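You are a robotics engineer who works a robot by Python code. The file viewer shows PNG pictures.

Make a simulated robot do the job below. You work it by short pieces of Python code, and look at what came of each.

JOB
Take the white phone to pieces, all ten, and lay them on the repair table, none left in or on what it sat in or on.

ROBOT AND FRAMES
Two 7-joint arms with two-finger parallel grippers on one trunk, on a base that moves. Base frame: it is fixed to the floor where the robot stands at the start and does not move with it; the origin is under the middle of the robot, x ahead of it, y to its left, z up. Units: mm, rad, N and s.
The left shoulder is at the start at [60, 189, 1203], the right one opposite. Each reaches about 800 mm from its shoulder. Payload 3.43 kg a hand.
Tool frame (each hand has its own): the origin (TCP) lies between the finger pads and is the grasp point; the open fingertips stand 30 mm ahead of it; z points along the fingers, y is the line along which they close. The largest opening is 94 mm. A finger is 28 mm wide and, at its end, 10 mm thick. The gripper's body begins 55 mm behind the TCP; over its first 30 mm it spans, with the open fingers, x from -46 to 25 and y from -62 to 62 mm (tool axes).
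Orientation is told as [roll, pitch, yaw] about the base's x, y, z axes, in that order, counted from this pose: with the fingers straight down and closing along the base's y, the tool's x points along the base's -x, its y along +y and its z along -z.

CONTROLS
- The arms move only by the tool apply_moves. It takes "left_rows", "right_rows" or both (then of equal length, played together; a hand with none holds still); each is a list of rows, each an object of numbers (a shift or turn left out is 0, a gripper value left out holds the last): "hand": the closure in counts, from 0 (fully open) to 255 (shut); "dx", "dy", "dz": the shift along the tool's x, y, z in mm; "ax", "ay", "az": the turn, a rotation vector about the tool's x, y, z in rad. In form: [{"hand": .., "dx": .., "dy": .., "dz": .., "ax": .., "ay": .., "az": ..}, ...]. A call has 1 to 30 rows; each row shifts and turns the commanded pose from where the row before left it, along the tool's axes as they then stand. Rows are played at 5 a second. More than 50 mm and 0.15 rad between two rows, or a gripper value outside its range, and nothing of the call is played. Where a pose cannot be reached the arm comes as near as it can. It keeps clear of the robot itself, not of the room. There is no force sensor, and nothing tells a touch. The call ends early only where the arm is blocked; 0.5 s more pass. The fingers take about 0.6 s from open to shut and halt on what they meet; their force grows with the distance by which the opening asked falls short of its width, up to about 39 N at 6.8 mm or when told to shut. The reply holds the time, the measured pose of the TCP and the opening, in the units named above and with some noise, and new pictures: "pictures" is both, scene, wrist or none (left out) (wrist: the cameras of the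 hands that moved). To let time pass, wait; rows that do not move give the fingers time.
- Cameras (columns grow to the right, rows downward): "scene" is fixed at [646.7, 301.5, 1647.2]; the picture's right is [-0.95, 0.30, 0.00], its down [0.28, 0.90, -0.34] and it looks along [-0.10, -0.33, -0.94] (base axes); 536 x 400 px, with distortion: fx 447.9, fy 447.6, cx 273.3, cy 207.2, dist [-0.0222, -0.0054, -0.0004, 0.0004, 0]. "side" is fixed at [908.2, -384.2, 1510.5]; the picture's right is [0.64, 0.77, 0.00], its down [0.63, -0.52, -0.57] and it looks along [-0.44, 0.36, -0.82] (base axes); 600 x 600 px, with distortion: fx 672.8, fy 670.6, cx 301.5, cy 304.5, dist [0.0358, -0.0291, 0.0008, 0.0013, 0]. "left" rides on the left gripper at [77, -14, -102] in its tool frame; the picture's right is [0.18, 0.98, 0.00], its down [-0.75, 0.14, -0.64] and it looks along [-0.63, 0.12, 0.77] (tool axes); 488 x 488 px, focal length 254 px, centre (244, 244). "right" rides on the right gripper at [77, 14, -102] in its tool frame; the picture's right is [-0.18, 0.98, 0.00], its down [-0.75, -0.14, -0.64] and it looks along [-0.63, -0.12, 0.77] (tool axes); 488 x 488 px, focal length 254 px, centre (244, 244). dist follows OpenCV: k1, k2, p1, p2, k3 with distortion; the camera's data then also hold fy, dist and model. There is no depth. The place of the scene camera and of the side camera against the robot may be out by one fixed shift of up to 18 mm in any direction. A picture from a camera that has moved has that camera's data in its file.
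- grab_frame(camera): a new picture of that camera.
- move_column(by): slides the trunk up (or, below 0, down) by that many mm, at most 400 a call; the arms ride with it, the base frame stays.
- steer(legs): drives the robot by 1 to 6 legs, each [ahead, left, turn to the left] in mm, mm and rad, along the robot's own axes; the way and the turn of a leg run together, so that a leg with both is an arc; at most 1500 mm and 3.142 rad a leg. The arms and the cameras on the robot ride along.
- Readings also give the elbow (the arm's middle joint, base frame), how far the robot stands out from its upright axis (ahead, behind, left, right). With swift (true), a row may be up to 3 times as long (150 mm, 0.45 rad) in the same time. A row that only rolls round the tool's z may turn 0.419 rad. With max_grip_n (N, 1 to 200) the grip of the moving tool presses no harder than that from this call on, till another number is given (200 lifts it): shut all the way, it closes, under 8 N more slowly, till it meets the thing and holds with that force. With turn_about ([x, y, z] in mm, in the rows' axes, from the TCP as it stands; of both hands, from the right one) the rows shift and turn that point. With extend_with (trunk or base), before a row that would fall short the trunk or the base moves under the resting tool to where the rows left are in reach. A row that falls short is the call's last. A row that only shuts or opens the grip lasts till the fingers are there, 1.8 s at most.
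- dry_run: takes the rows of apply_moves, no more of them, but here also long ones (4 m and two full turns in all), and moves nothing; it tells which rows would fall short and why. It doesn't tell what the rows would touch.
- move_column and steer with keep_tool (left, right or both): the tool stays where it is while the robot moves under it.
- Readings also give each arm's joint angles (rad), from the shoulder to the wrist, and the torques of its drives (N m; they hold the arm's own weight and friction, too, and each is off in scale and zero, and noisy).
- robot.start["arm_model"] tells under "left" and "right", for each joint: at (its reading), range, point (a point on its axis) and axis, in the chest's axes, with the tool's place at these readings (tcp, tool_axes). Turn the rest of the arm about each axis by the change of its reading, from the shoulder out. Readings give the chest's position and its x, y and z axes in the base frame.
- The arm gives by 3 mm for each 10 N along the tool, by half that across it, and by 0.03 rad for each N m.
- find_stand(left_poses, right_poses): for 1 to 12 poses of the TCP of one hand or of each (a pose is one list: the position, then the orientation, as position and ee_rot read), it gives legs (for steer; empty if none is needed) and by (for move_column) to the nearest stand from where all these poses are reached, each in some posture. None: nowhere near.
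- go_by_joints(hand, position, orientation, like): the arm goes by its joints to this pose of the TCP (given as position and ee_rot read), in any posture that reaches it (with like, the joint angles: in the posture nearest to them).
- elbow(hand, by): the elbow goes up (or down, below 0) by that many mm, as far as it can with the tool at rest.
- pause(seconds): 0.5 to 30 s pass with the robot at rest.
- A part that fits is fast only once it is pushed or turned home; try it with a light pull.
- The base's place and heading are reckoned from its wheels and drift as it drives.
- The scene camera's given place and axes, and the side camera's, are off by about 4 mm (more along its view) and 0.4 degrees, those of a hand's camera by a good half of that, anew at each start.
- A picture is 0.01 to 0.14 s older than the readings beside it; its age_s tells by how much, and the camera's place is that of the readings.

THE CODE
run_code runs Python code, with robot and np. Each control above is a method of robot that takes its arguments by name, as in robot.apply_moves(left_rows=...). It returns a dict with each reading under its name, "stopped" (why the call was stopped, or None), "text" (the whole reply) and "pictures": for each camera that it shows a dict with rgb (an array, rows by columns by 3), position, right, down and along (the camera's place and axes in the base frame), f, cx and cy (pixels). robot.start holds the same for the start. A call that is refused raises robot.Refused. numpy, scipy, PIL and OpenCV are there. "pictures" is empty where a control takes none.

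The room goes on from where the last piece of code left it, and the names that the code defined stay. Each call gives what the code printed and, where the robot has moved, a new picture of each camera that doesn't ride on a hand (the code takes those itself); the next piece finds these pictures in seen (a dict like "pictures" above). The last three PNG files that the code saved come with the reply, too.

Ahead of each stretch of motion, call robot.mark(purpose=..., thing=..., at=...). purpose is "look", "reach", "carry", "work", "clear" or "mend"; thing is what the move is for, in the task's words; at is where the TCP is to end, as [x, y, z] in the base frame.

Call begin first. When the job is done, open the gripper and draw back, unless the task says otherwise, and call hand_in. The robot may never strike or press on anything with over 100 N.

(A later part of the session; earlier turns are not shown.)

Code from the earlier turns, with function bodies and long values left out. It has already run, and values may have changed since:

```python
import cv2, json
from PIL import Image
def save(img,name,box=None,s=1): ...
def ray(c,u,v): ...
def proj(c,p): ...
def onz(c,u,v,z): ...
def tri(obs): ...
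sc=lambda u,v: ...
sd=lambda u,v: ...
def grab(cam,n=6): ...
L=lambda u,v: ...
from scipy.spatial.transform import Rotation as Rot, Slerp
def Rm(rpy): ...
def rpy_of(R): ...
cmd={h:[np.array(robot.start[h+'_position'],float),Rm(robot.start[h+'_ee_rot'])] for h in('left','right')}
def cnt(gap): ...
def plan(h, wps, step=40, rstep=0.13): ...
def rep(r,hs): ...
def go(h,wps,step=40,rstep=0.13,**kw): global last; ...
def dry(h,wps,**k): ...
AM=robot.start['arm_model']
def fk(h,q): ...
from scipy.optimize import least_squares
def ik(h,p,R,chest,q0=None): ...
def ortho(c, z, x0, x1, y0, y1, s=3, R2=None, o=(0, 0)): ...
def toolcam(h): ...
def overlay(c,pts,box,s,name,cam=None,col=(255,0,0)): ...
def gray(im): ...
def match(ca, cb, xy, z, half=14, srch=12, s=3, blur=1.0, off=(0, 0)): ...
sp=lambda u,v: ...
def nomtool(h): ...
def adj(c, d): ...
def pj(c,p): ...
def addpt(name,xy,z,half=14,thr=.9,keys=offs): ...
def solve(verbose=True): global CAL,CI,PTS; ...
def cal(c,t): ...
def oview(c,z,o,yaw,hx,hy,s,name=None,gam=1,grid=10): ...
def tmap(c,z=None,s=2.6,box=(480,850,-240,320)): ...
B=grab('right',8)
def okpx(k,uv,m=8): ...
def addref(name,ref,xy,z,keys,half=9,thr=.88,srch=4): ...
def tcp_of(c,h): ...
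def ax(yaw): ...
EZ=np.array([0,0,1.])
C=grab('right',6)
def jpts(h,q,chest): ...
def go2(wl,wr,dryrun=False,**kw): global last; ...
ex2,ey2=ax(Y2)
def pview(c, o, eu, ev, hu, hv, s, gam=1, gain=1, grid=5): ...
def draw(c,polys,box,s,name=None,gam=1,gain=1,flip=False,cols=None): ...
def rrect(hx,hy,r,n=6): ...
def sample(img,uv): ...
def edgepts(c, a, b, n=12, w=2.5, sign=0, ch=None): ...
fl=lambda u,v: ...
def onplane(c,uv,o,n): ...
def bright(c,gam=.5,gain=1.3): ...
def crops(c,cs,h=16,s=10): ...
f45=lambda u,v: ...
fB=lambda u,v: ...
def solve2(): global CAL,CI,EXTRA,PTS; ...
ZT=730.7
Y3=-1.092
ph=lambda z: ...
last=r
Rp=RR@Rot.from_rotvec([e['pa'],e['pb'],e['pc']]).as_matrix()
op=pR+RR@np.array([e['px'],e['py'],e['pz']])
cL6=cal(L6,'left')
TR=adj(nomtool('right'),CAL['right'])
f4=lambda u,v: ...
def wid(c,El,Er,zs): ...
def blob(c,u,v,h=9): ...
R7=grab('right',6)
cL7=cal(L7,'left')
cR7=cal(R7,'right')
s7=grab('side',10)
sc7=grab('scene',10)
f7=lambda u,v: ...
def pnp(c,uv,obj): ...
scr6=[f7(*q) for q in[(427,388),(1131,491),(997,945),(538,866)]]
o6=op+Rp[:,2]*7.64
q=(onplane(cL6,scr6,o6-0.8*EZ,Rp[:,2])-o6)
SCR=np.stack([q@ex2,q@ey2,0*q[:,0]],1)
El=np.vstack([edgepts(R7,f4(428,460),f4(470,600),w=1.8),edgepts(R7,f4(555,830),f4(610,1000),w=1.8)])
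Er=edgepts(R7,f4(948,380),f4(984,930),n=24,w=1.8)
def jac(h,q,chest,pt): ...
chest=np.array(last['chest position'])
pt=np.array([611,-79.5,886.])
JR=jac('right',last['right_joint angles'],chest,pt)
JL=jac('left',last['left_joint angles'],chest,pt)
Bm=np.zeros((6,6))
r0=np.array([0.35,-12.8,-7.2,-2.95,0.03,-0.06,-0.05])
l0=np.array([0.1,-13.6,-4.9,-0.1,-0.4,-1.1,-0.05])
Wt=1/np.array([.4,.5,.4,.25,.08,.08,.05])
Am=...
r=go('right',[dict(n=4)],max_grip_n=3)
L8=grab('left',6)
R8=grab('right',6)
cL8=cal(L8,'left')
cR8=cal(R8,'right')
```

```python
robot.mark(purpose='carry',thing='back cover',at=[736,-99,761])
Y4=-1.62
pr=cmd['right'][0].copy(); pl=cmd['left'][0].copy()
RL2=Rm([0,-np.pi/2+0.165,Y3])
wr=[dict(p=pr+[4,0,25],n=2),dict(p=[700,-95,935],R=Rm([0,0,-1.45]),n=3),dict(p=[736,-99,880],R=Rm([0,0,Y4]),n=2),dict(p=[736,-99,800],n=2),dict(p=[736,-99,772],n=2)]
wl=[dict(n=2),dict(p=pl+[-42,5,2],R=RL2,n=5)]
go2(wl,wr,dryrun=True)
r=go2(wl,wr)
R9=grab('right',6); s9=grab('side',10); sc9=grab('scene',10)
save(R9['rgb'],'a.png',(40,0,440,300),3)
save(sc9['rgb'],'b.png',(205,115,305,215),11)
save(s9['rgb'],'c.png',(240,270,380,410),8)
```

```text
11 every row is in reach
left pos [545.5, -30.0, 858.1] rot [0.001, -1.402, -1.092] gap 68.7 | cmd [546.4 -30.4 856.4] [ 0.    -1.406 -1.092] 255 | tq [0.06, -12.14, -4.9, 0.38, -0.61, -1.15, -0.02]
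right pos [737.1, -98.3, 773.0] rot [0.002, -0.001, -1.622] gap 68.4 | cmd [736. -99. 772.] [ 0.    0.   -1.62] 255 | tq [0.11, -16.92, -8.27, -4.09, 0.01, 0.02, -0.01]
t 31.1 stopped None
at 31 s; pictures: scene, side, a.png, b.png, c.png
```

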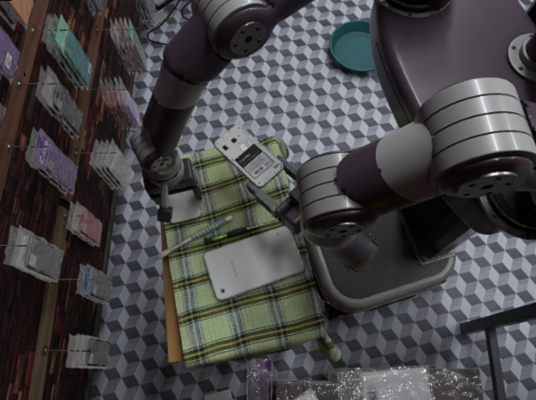

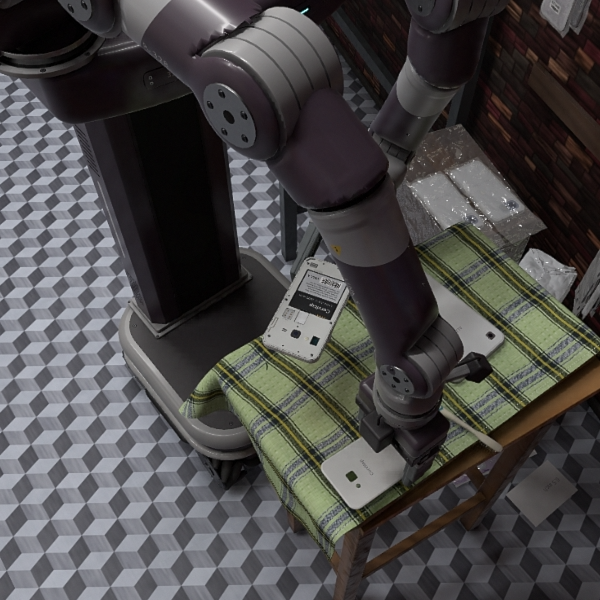

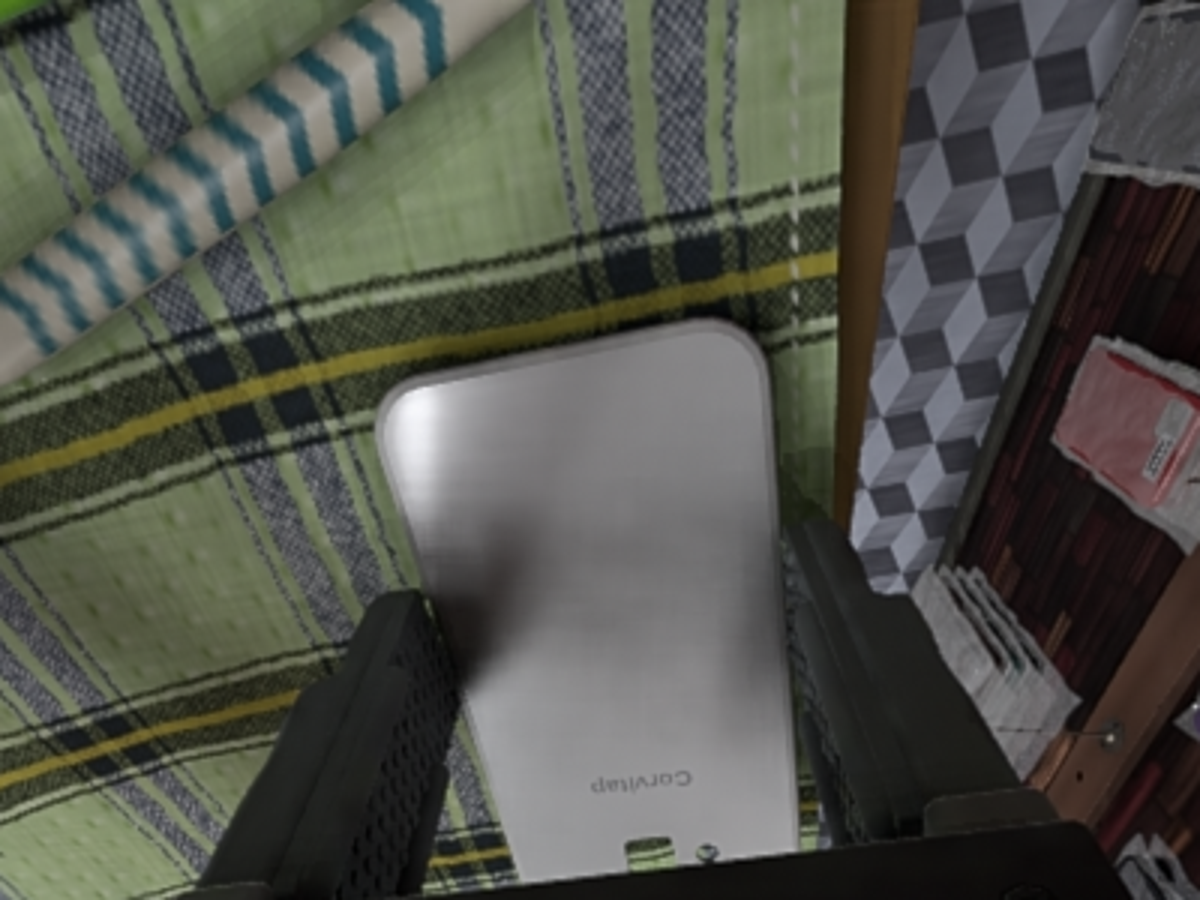

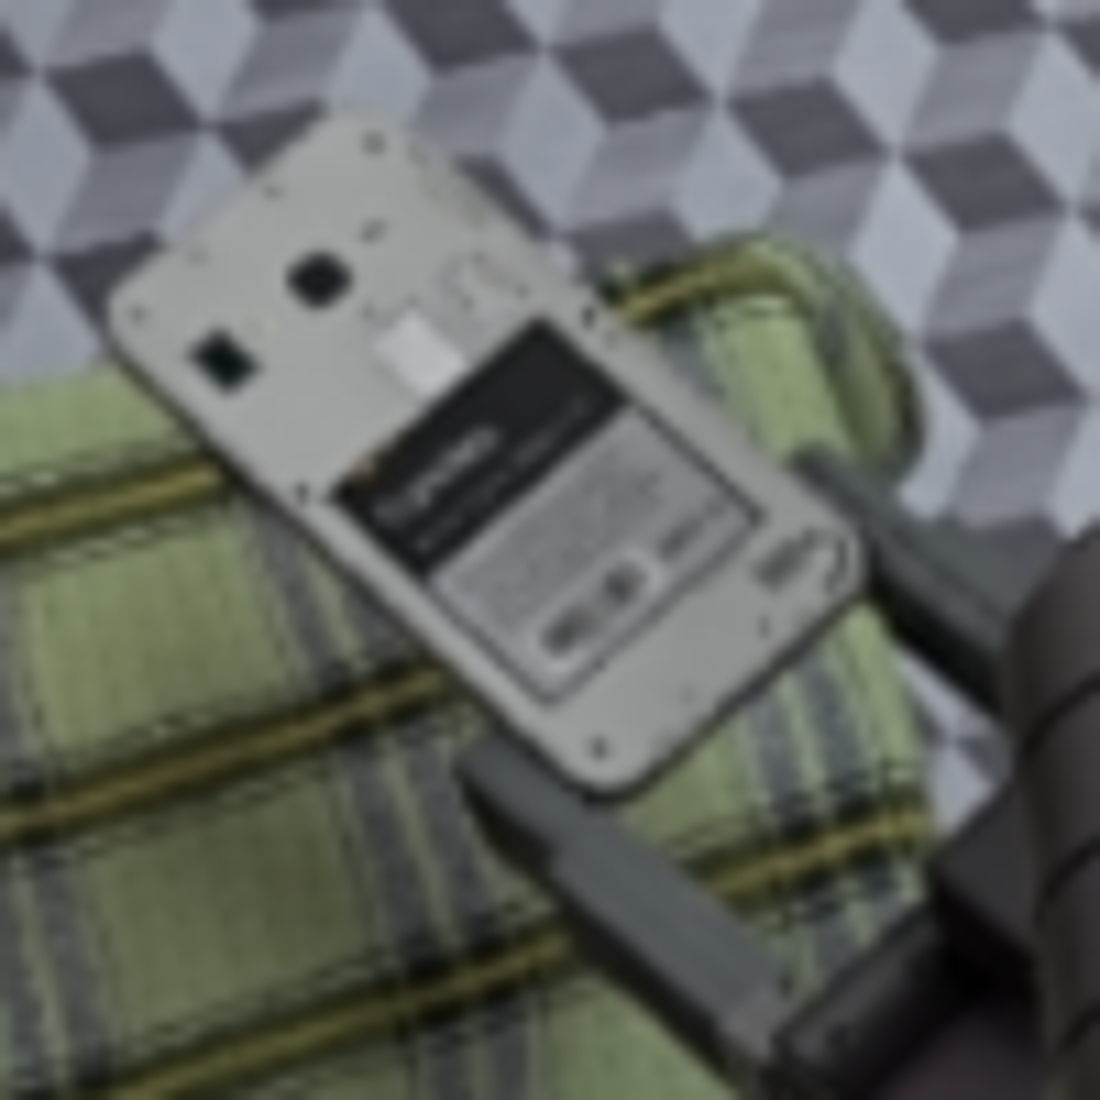

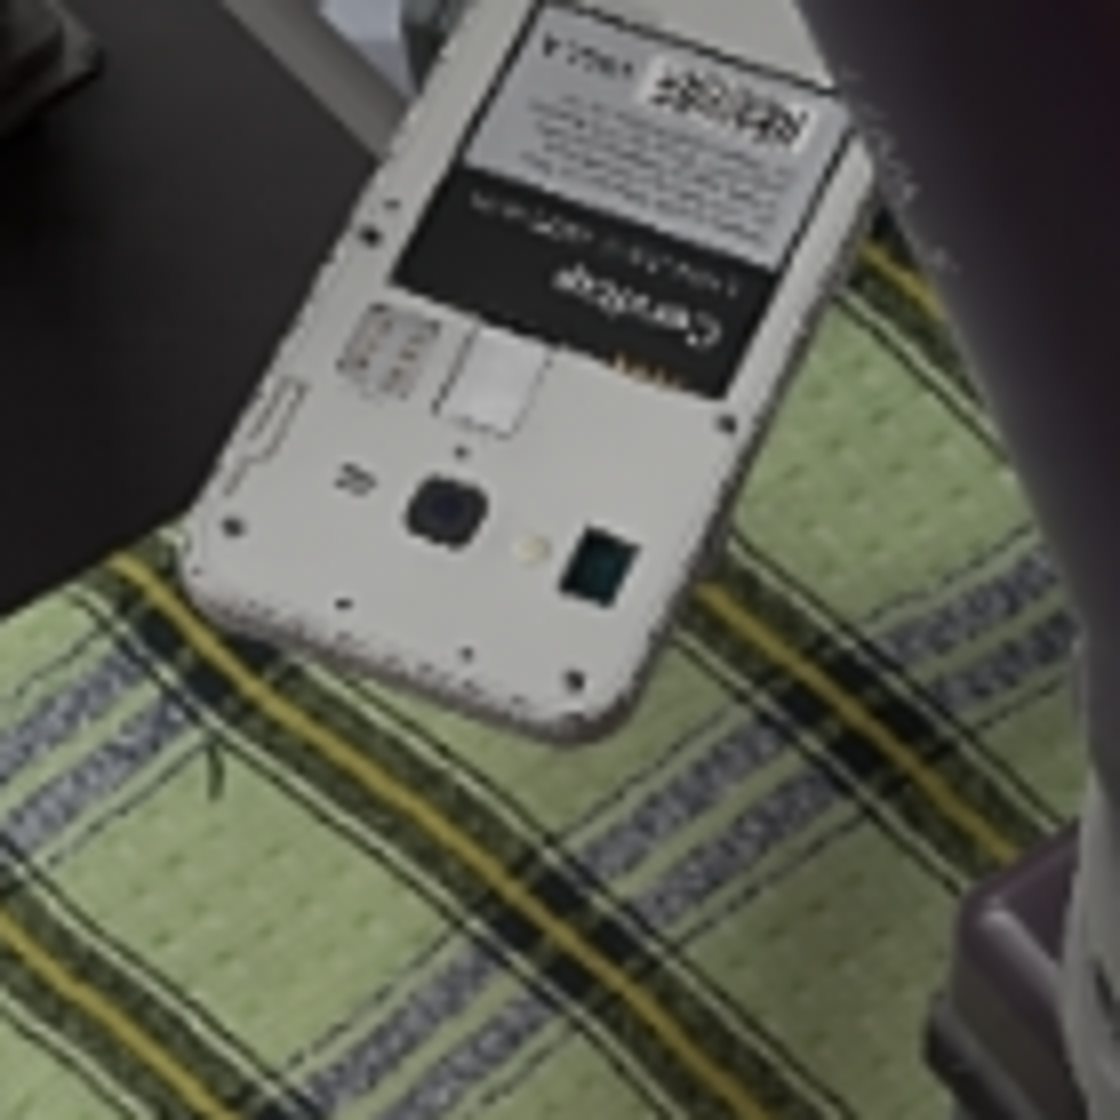

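```python
r=go('right',[dict(p=[735,-99,763],n=2),dict(p=[735,-99,760.3],n=2)])
R10=grab('right',6); print(tcp_of(cal(R10,'right'),'right')[0], r['right_joint angles'])
save(R10['rgb'],'a.png',(40,0,440,300),3)
```

```text
right pos [736.7, -99.0, 763.0] rot [0.002, 0.001, -1.622] gap 68.7 | cmd [735.  -99.  760.3] [ 0.    0.   -1.62] 255 | tq [0.39, -16.56, -7.3, -3.34, -0.15, -0.09, 0.01]
t 32.2 stopped None
[737.05966809 -97.92355281 762.54154977] [-0.185, 1.421, 0.227, 0.944, 0.0, 0.546, 1.812]
at 32 s; pictures: scene, side, a.png
```

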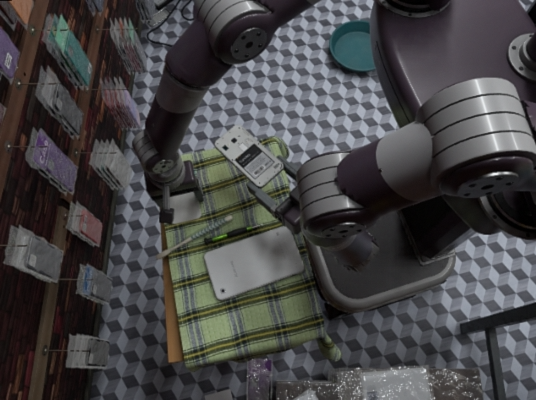

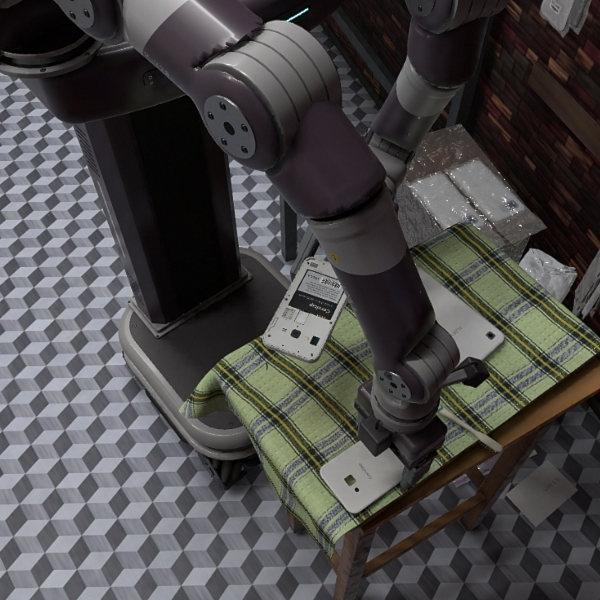

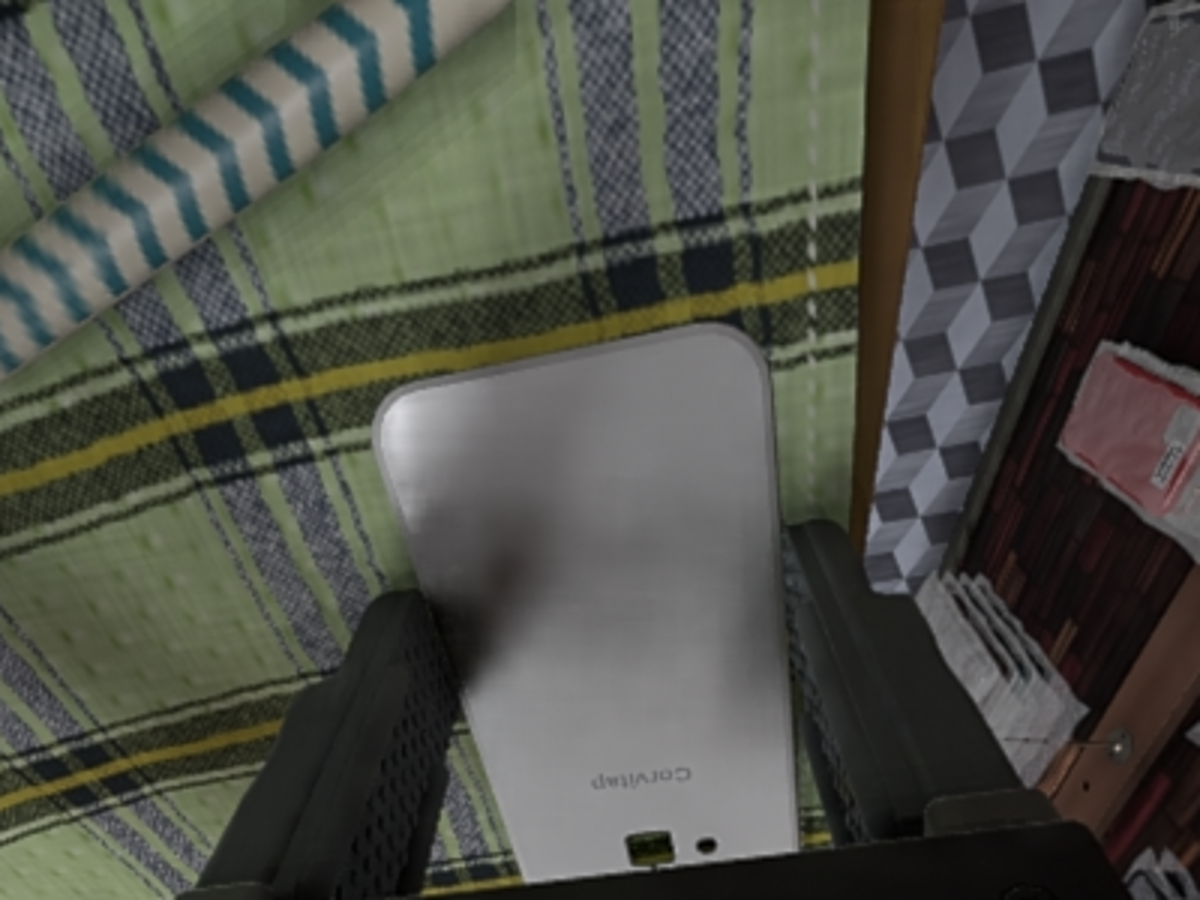

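```python
REF=CI['side']
def locate(c,h,pts,ref=None,thr=.9,half=9,verbose=True,z=None):
    z=z or ZT; ref=ref or REF; c0=cal(c,h); X=[];UV=[]
    for xy in pts:
        uv=pj(c0,np.array([*xy,z]))[0]
        if not(12<uv[0]<476 and 12<uv[1]<330): continue
        ta=ortho(ref,z,xy[0]-half,xy[0]+half,xy[1]-half,xy[1]+half,3).astype(np.float32)
        tb=ortho(c0,z,xy[0]-half-5,xy[0]+half+5,xy[1]-half-5,xy[1]+half+5,3).astype(np.float32)
        ta=cv2.GaussianBlur(ta,(0,0),1.5); tb=cv2.GaussianBlur(tb,(0,0),2.6)
        m=cv2.matchTemplate(tb,ta,cv2.TM_CCOEFF_NORMED); i,j=np.unravel_index(m.argmax(),m.shape)
        if not(0<i<m.shape[0]-1 and 0<j<m.shape[1]-1) or m[i,j]<thr: continue
        hi=-(m[i-1,j]-2*m[i,j]+m[i+1,j]); hj=-(m[i,j-1]-2*m[i,j]+m[i,j+1])
        di=-.5*(m[i-1,j]-m[i+1,j])/hi; dj=-.5*(m[i,j-1]-m[i,j+1])/hj
        X.append([*xy,z]); UV.append([*pj(c0,np.array([xy[0]+5-(i+di)/3,xy[1]+5-(j+dj)/3,z]))[0],hi,hj])
    X=np.array(X);UV=np.array(UV)
    Wg=np.sqrt(np.clip(UV[:,2:]/.02,0,1))/.25
    def f(d):
        cc=adj(c0,d); q=onplane(cc,UV[:,:2],np.array([0,0,z]),EZ)-X
        return np.r_[(q[:,:2]*Wg).ravel(),d/[1.5,1.5,1.5,.003,.003,.003]]
    s=least_squares(f,np.zeros(6),loss='soft_l1',x_scale=[1,1,1,.005,.005,.005]); cc=adj(c0,s.x)
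    if verbose: p,R=tcp_of(cc,h); print(len(X),'pts rms',np.sqrt(np.mean(s.fun[:-6]**2)).round(2),'tcp',p.round(2),rpy_of(R).round(4),'given',tcp_of(c0,h)[0].round(2),'tips over table',round(p[2]+30*R[2,2]-z,2))
    return cc
pts=[(x,y) for x in range(650,780,8) for y in range(-130,20,8)]
c10=locate(R10,'right',pts); c9=locate(R9,'right',pts)
ptsB=[(x,y) for x in range(520,640,8) for y in range(-190,0,8)]
_=locate(B,'right',ptsB,ref=CI['side'])
```

```text
41 pts rms 2.64 tcp [736.02 -97.66 761.43] [ 0.0006  0.     -1.623 ] given [737.06 -97.92 762.54] tips over table 0.73
39 pts rms 2.27 tcp [736.56 -97.44 772.57] [ 0.0012 -0.0028 -1.6236] given [737.25 -98.91 771.85] tips over table 11.87
96 pts rms 4.04 tcp [618.93 -97.99 762.65] [ 0.0046  0.0019 -0.2872] given [619.08 -97.69 762.45] tips over table 1.95
at 32 s; pictures: none, as the robot has not moved
```

```python
robot.mark(purpose='clear',thing='back cover',at=[730,-99,830])
r=go('right',[dict(g=cnt(78)),dict(p=[735,-99,800],n=2),dict(p=[728,-98,880],n=2)])
robot.mark(purpose='reach',thing='battery',at=[580,-95,928])
r=go('right',[dict(p=[690,-97,940],R=Rm([0,0,-1.45]),g=cnt(84),n=2),dict(p=[600,-96,945],R=Rm([0,0,-1.15]),n=3),dict(p=[580,-95,928],R=Rm([0,0,Y3]),n=2)])
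R11=grab('right',12); c11=cal(R11,'right'); s11=grab('side',8); sc11=grab('scene',8); L11=grab('left',6)
save(R11['rgb'],'a.png',(130,40,350,290),5.5)
cL11=cal(L11,'left'); t,R_=pnp(cL11,[f7(*q) for q in[(430,385),(1130,493),(1010,820),(570,742)]],SCR); print(t,R_)
```

```text
right pos [725.6, -97.5, 880.6] rot [0.004, 0.001, -1.622] gap 77.6 | cmd [728. -98. 880.] [ 0.    0.   -1.62] 43 | tq [0.1, -15.86, -8.59, -4.22, -0.04, -0.09, 0.0]
t 34.3 stopped None
right pos [580.6, -95.5, 930.2] rot [0.0, 0.0, -1.096] gap 83.6 | cmd [580. -95. 928.] [ 0.     0.    -1.092] 27 | tq [0.78, -11.65, -7.03, -2.61, 0.0, 0.01, -0.05]
t 36.0 stopped None
[579.67561399 -90.58870535 864.97464188] [[ 0.45313881  0.89134256 -0.01317777]
 [-0.89141664  0.45318439  0.00053602]
 [ 0.00644974  0.01150399  0.99991303]]
at 36 s; pictures: scene, side, a.png
```

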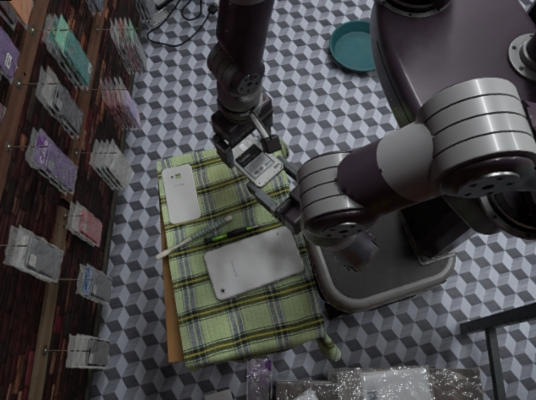

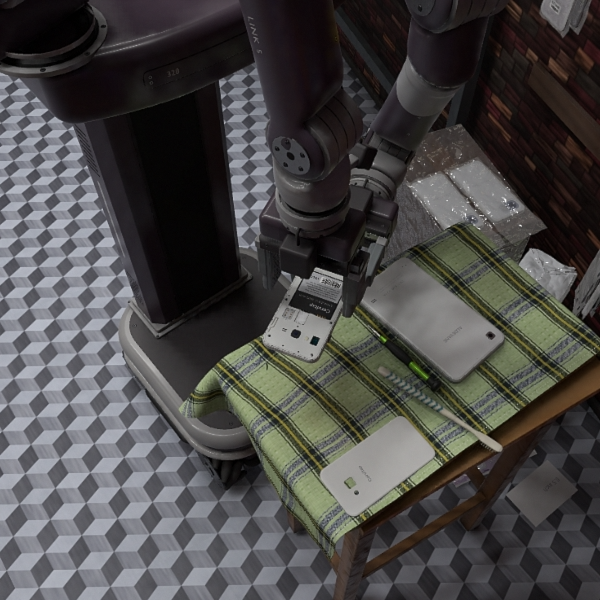

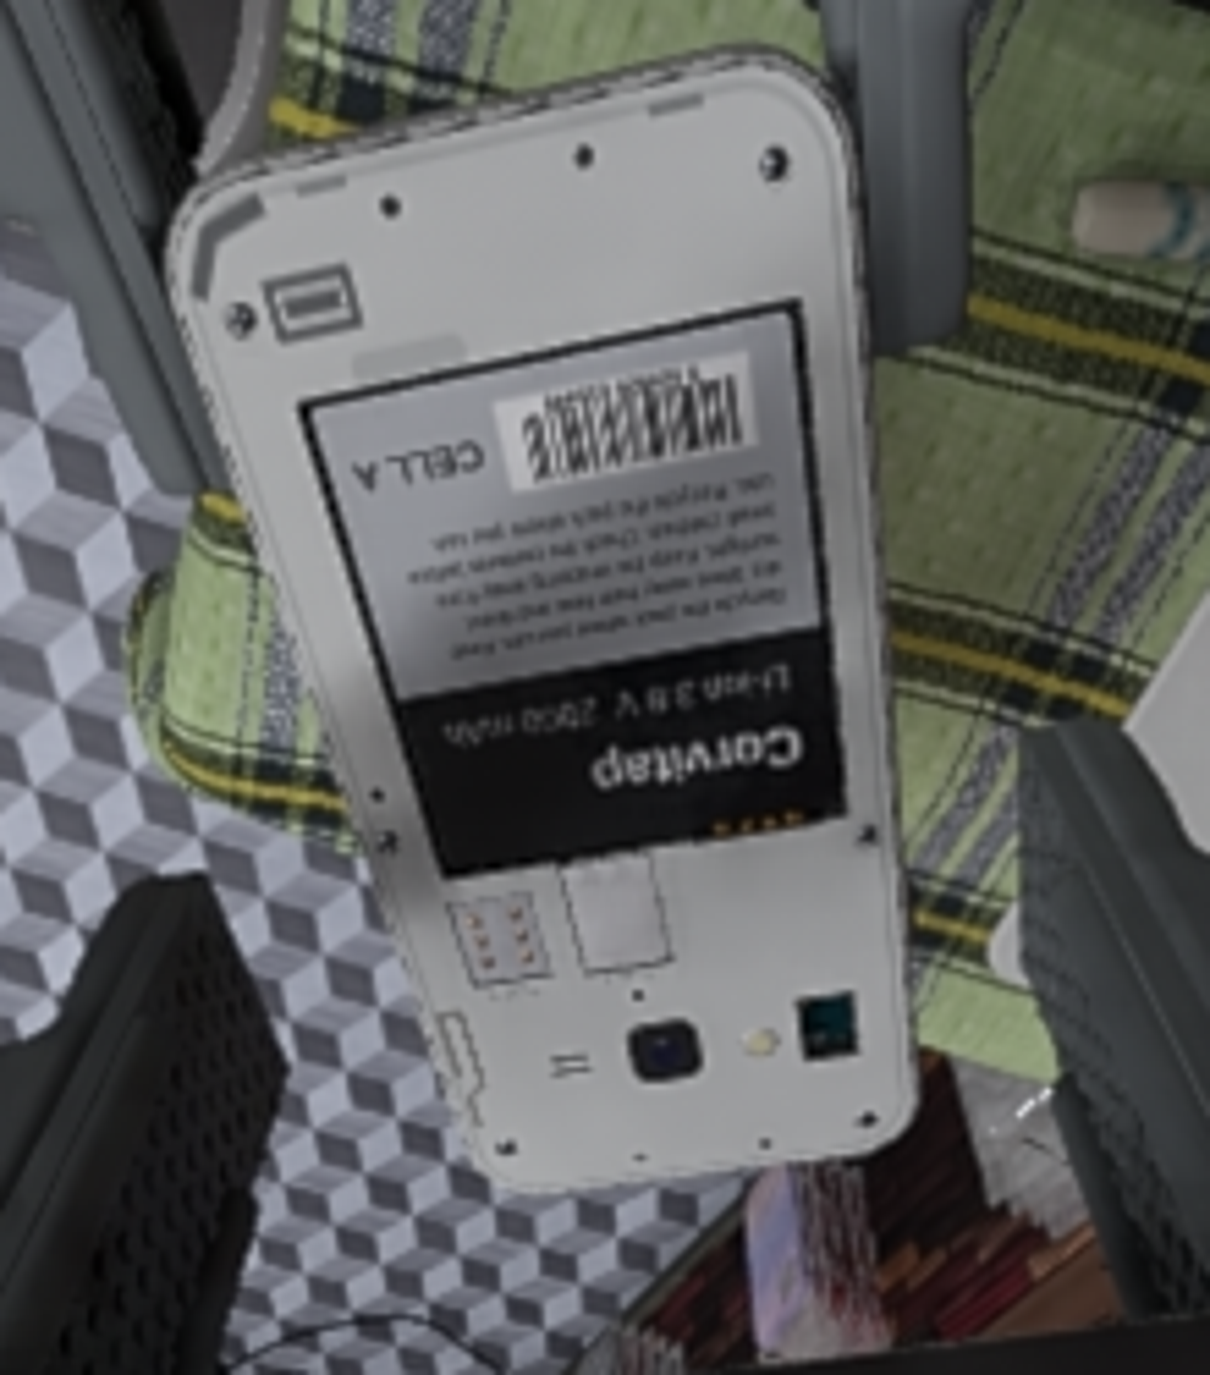

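```python
ims=[oview(c,872.5,t[:2],Y3,75,42,8) for c in(c11,cal(s11,'side'))]
save(np.hstack(ims),'a.png')
f55=lambda u,v:(int(130+u/5.5),int(40+v/5.5))
cs=[f55(*q) for q in[(240,318),(773,163),(387,840),(868,833),(506,1147),(868,1119),(390,205),(584,156)]]
def crops(c,cs,h=16,s=10,gam=1,gain=1):
    return np.hstack([np.array(Image.fromarray(bright(c,gam,gain)).crop((u-h,v-h,u+h,v+h)).resize((2*h*s,2*h*s),Image.BICUBIC)) for u,v in cs])
save(np.vstack([crops(R11,cs[:4],8,20,.8,1.2),crops(R11,cs[4:],8,20,.8,1.2)]),'b.png')
sdv=[oview(c,ZT+4,(645,10),0,80,16,8,gam=.7) for c in(CI['A'],cal(C,'right'),CI['side'],CI['R2'])]
save(np.hstack(sdv),'c.png')
```

```text
at 36 s; pictures: a.png, b.png, c.png
```

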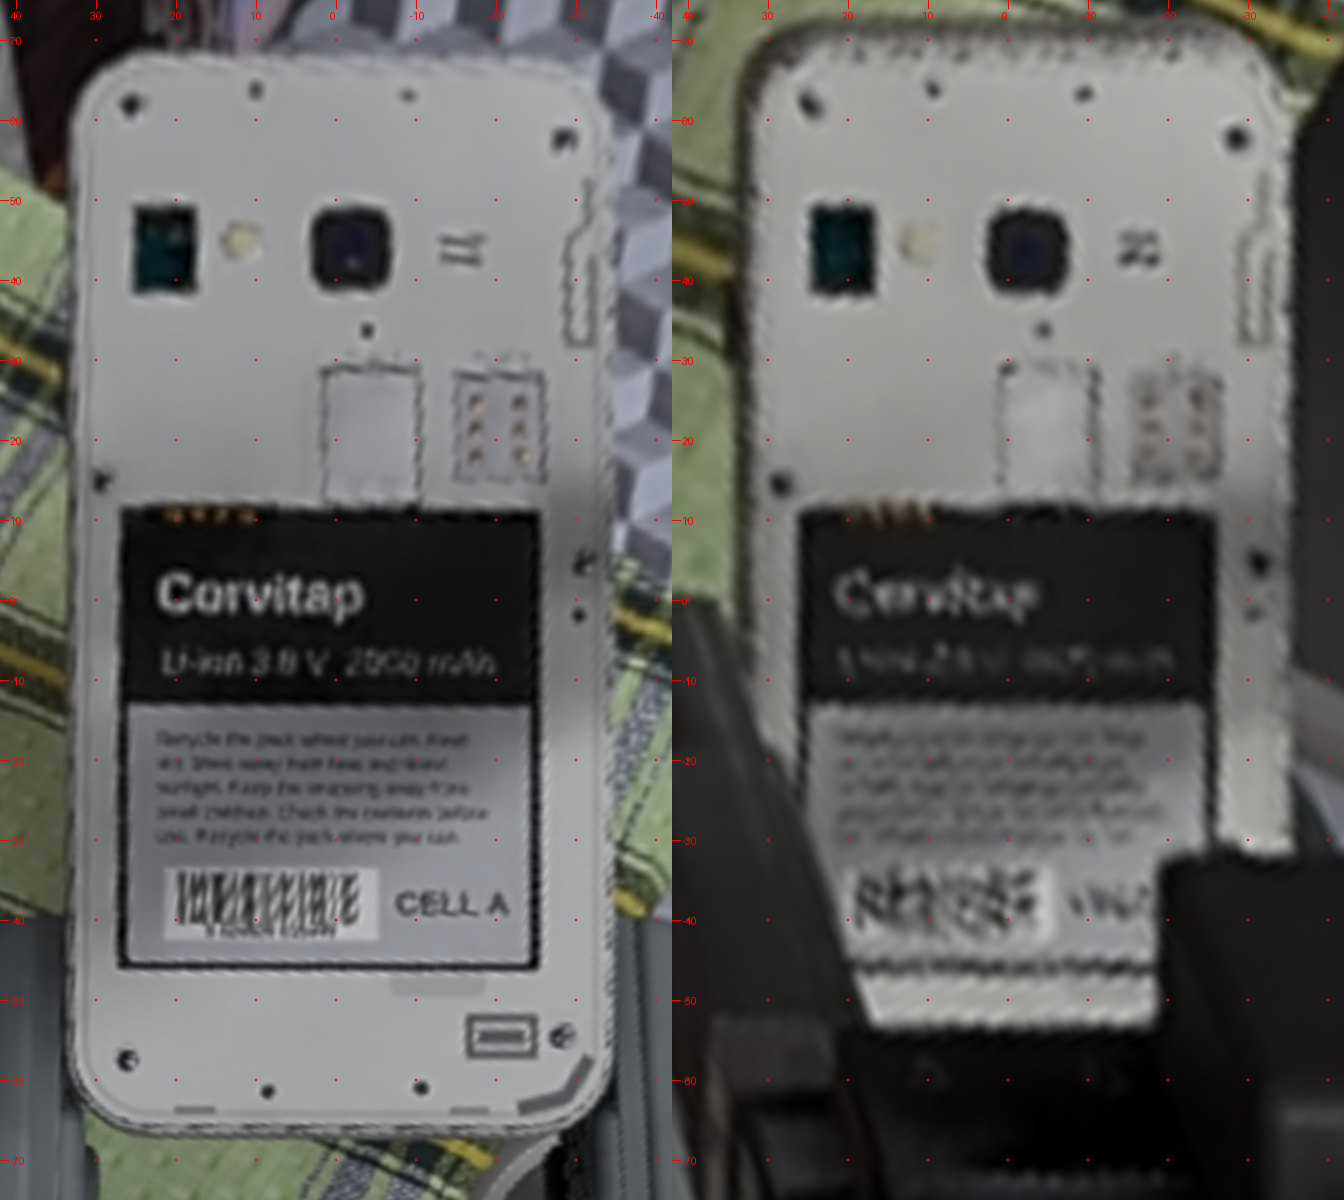

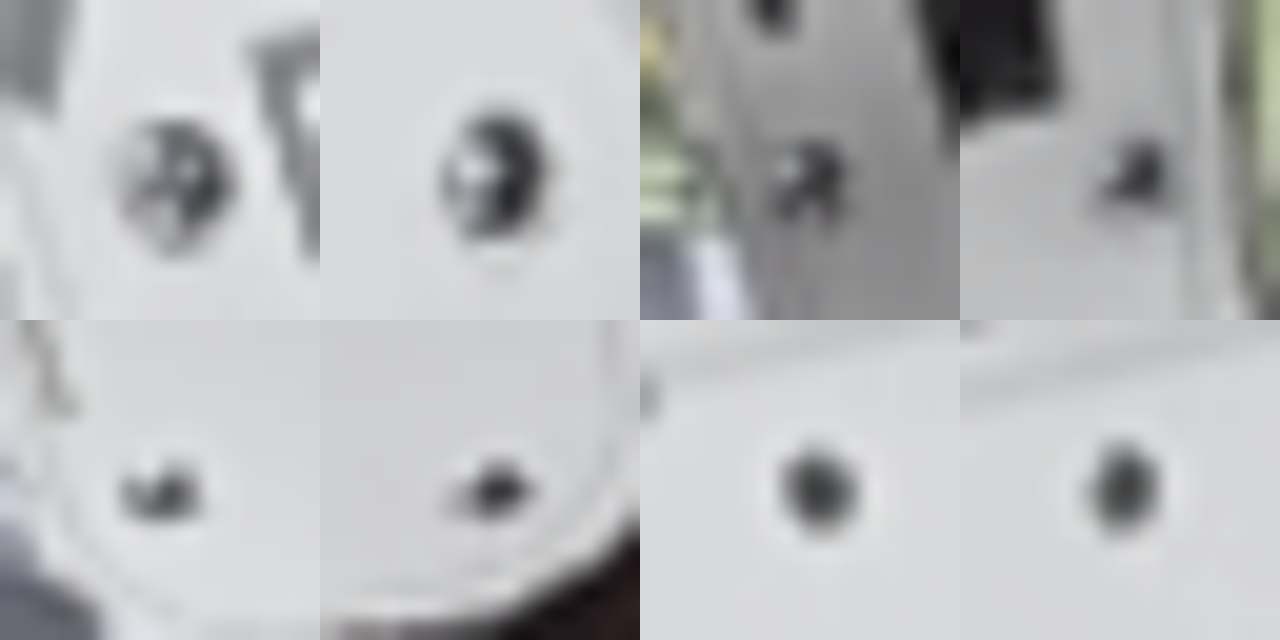

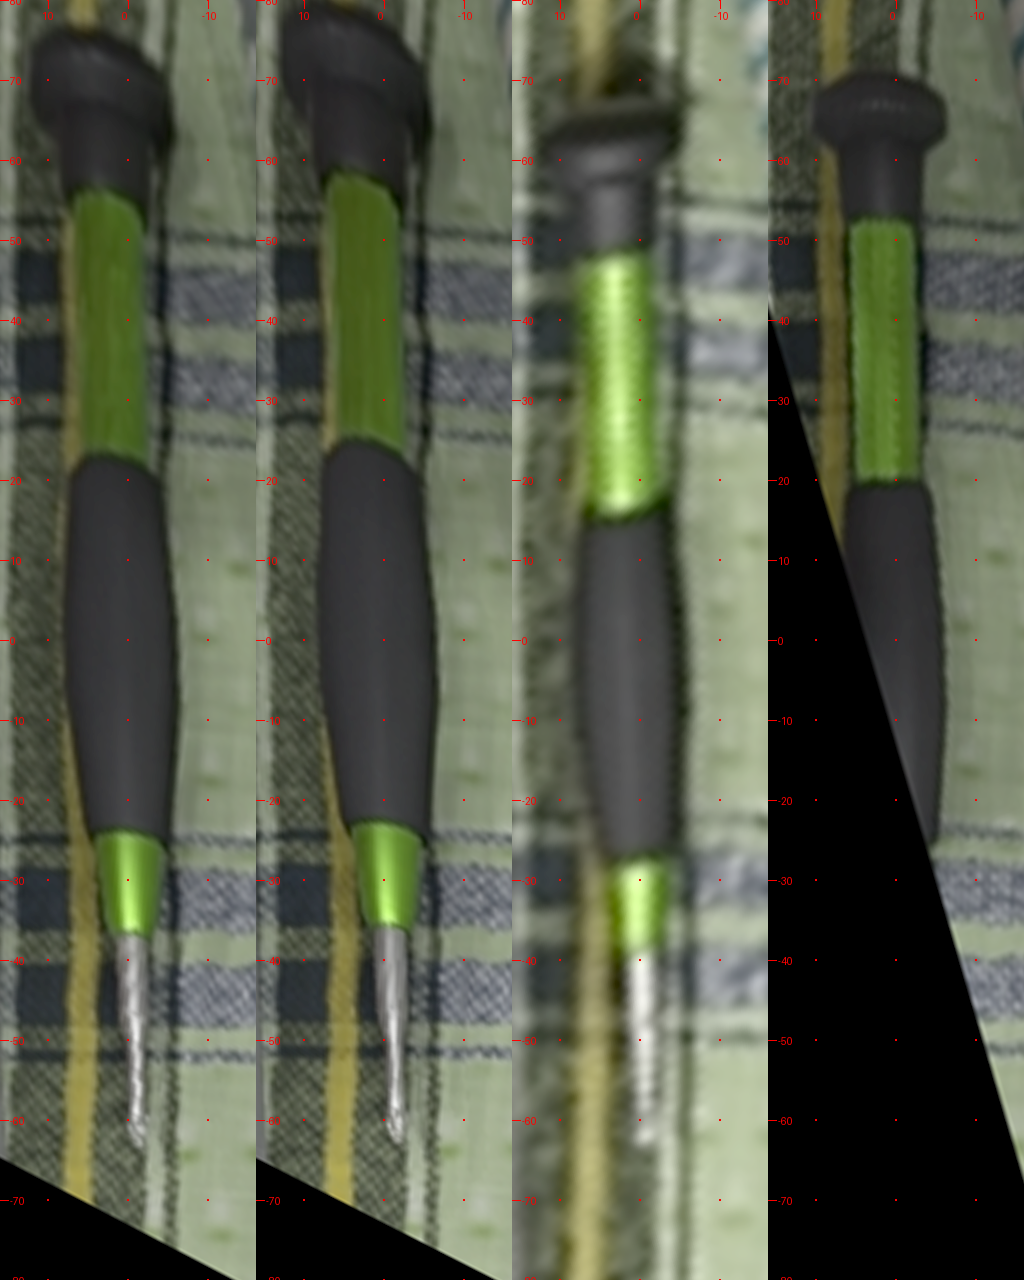

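```python
ex3,ey3=ax(Y3)
pb=np.array([t[0],t[1],0])-0.6*ey3
pR,_=tcp_of(c11,'right'); print(pR-cmd['right'][0])
OFFR=np.array([0.6,0.9,0.8])   # true minus commanded, right hand
tgt=pb+[0,0,896.5]-OFFR
robot.mark(purpose='reach',thing='white phone body',at=list(tgt))
r=go('right',[dict(p=tgt+[0,0,8],g=cnt(79),n=2),dict(p=tgt,n=1)])
R12=grab('right',6); L12=grab('left',6); c12=cal(R12,'right'); cL12=cal(L12,'left')
pR,RR=tcp_of(c12,'right'); print(pR)
oview(c12,872.5,t[:2],Y3,75,50,7,'a.png')
draw(cL12,[[pR+RR@np.array([x,y,30]) for x in(-13.5,13.5) for y in(-50,-40.7,40.7,50)]],(140,140,350,290),7,'b.png',.6,1.3,True);
```

```text
[1.310702   0.75914563 2.17861814]
right pos [579.4, -90.2, 896.3] rot [-0.003, 0.001, -1.094] gap 78.8 | cmd [578.5 -91.8 895.7] [ 0.     0.    -1.092] 41 | tq [0.32, -12.66, -6.37, -2.02, 0.01, -0.14, -0.04]
t 37.0 stopped None
[579.47111673 -90.62787385 897.10090439]
at 37 s; pictures: scene, side, a.png, b.png
```

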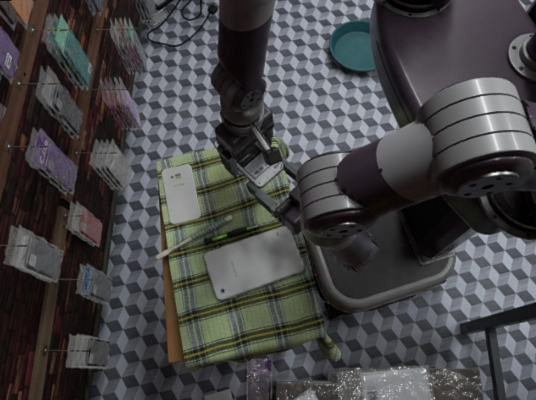

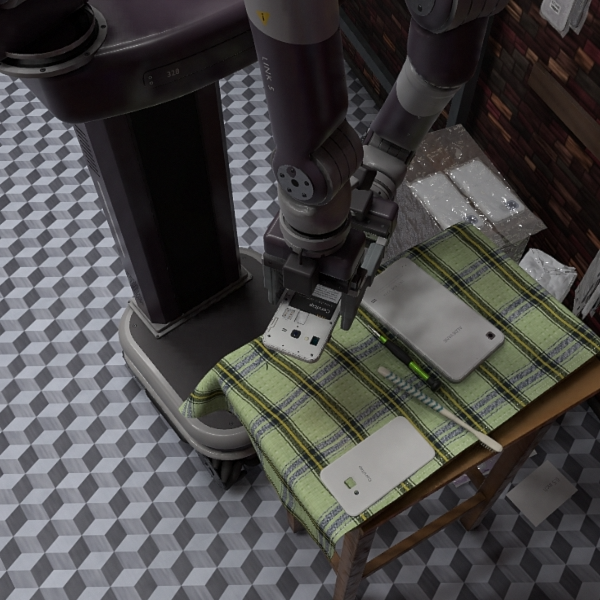

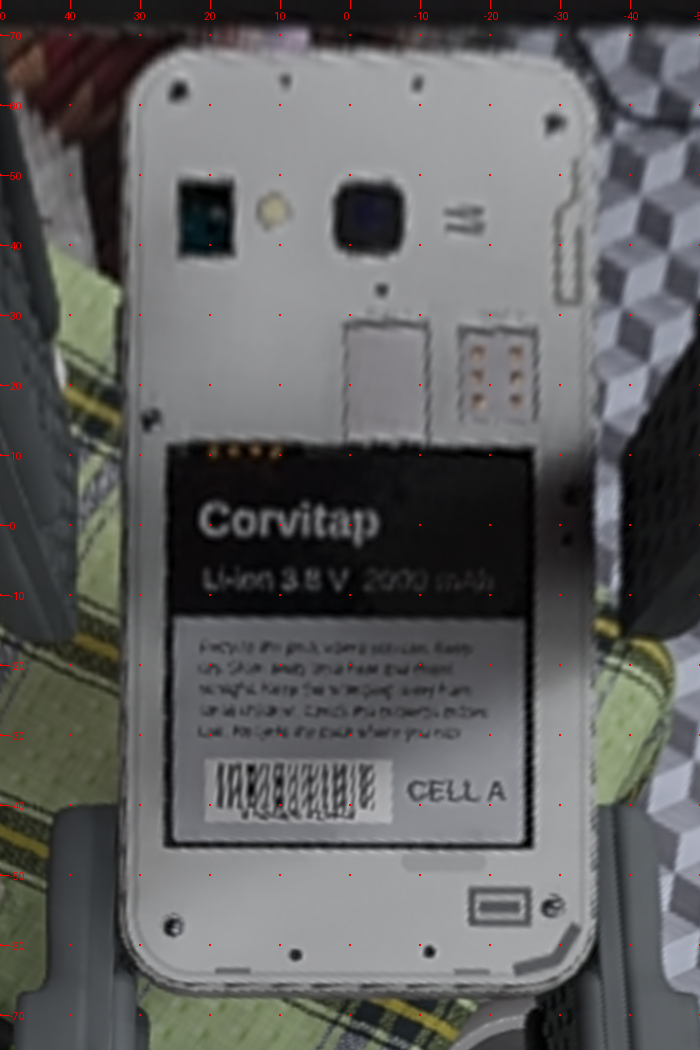

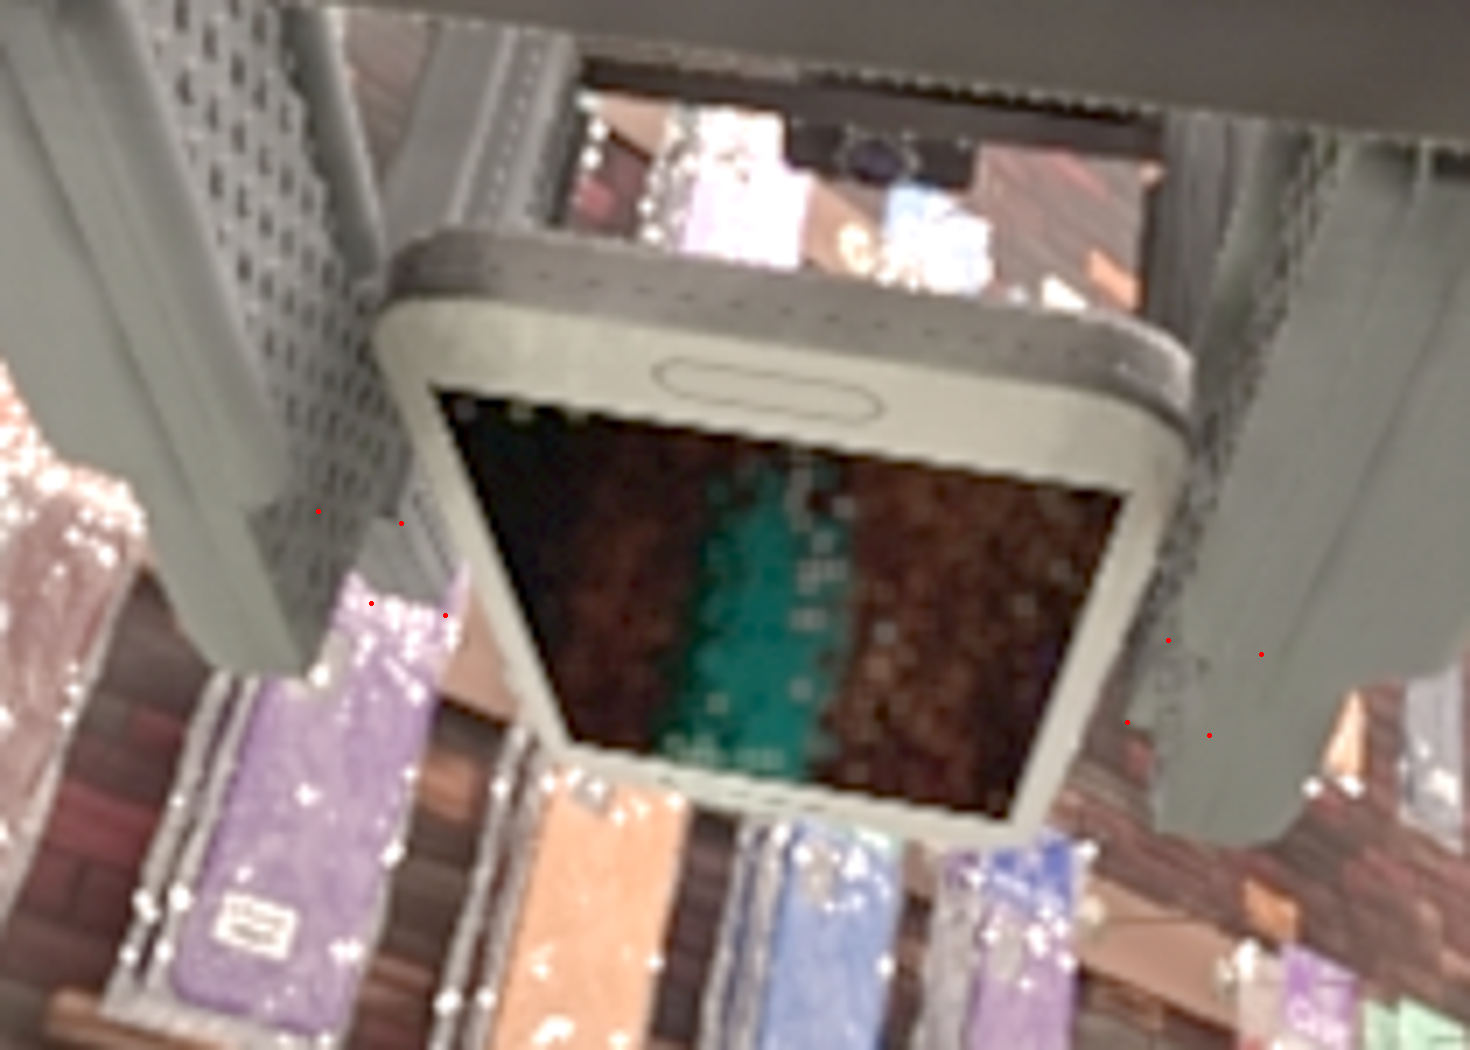

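```python
pr=cmd['right'][0]-1.4*ey3-1.2*EZ
r=go('right',[dict(p=pr),dict(g=255)],max_grip_n=15)
assert 67.5<r['right_finger_gap']<70.5
robot.mark(purpose='clear',thing='white phone body',at=list(cmd['left'][0]-50*ex3))
r=go('left',[dict(g=cnt(78)),dict(p=cmd['left'][0]-45*ex3+5*EZ,n=2)])
robot.mark(purpose='carry',thing='white phone body',at=[609,-98,763])
Y5=-0.15
wl=[dict(p=[560,75,880],R=Rm([0,-0.6,-0.6]),g=cnt(50)),dict(p=[600,95,880],R=Rm([0,0,0.02]),g=cnt(20))]
wr=[dict(n=3),dict(p=[606,-98,830],R=Rm([0,0,-0.3]),n=7),dict(p=[609,-98,785],R=Rm([0,0,Y5]),n=3),dict(p=[609,-98,770],n=2)]
go2(wl,wr,dryrun=True)
```

```text
right pos [578.5, -91.4, 895.3] rot [-0.003, -0.001, -1.094] gap 69.0 | cmd [577.3 -92.4 894.5] [ 0.     0.    -1.092] 255 | tq [0.23, -12.05, -6.88, -2.28, 0.01, -0.01, -0.08]
t 38.1 stopped None
left pos [524.7, 10.0, 862.7] rot [-0.007, -1.403, -1.088] gap 78.7 | cmd [525.7   9.5 861.4] [ 0.    -1.406 -1.092] 43 | tq [-0.13, -10.61, -4.07, 0.77, -0.59, -0.87, 0.04]
t 39.4 stopped None
15 every row is in reach
at 39 s; pictures: scene, side
```

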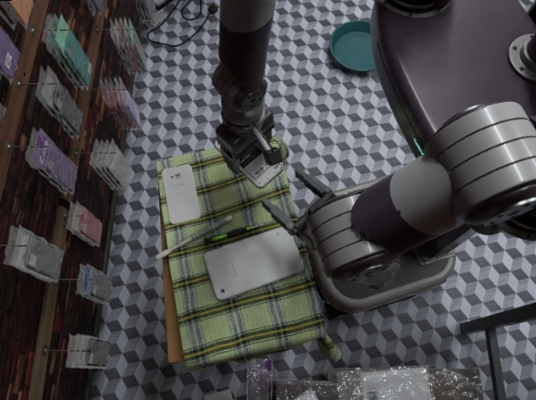

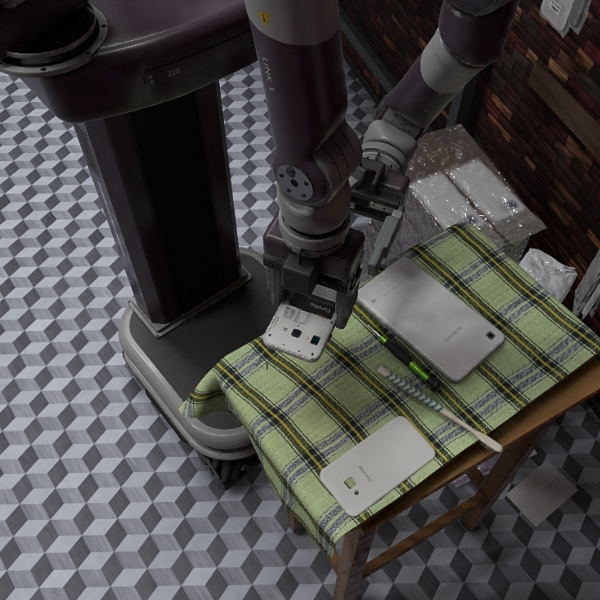

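```python
wl=[dict(p=[560,65,875],R=Rm([0,-0.6,-0.6]),g=cnt(50)),dict(p=[610,62,860],R=Rm([0,0,0.02]),g=cnt(22))]
wr=wr+[dict(p=[609,-98,761.3],n=3)]
r=go2(wl,wr)
R13=grab('right',8); L13=grab('left',8)
ptsB=[(x,y) for x in range(520,660,8) for y in range(-190,0,8) if not(-142<y<-45 and x>530)]
c13=locate(R13,'right',ptsB)
save(R13['rgb'],'a.png',(40,0,440,300),3); save(L13['rgb'],'b.png',(0,0,440,300),3)
```

```text
left pos [610.2, 60.8, 861.7] rot [0.003, 0.001, 0.02] gap 22.7 | cmd [610.  62. 860.] [0.   0.   0.02] 195 | tq [0.1, -14.93, -8.0, -1.3, -0.11, -0.13, -0.05]
right pos [610.4, -96.6, 760.7] rot [-0.002, -0.001, -0.155] gap 69.0 | cmd [609.  -98.  761.3] [ 0.    0.   -0.15] 255 | tq [0.11, -14.63, -6.09, -1.7, 0.11, -0.06, -0.11]
t 43.3 stopped None
65 pts rms 0.79 tcp [610.39 -96.73 762.22] [ 0.0061 -0.0035 -0.1504] given [610.61 -96.07 763.33] tips over table 1.52
at 43 s; pictures: scene, side, a.png, b.png
```

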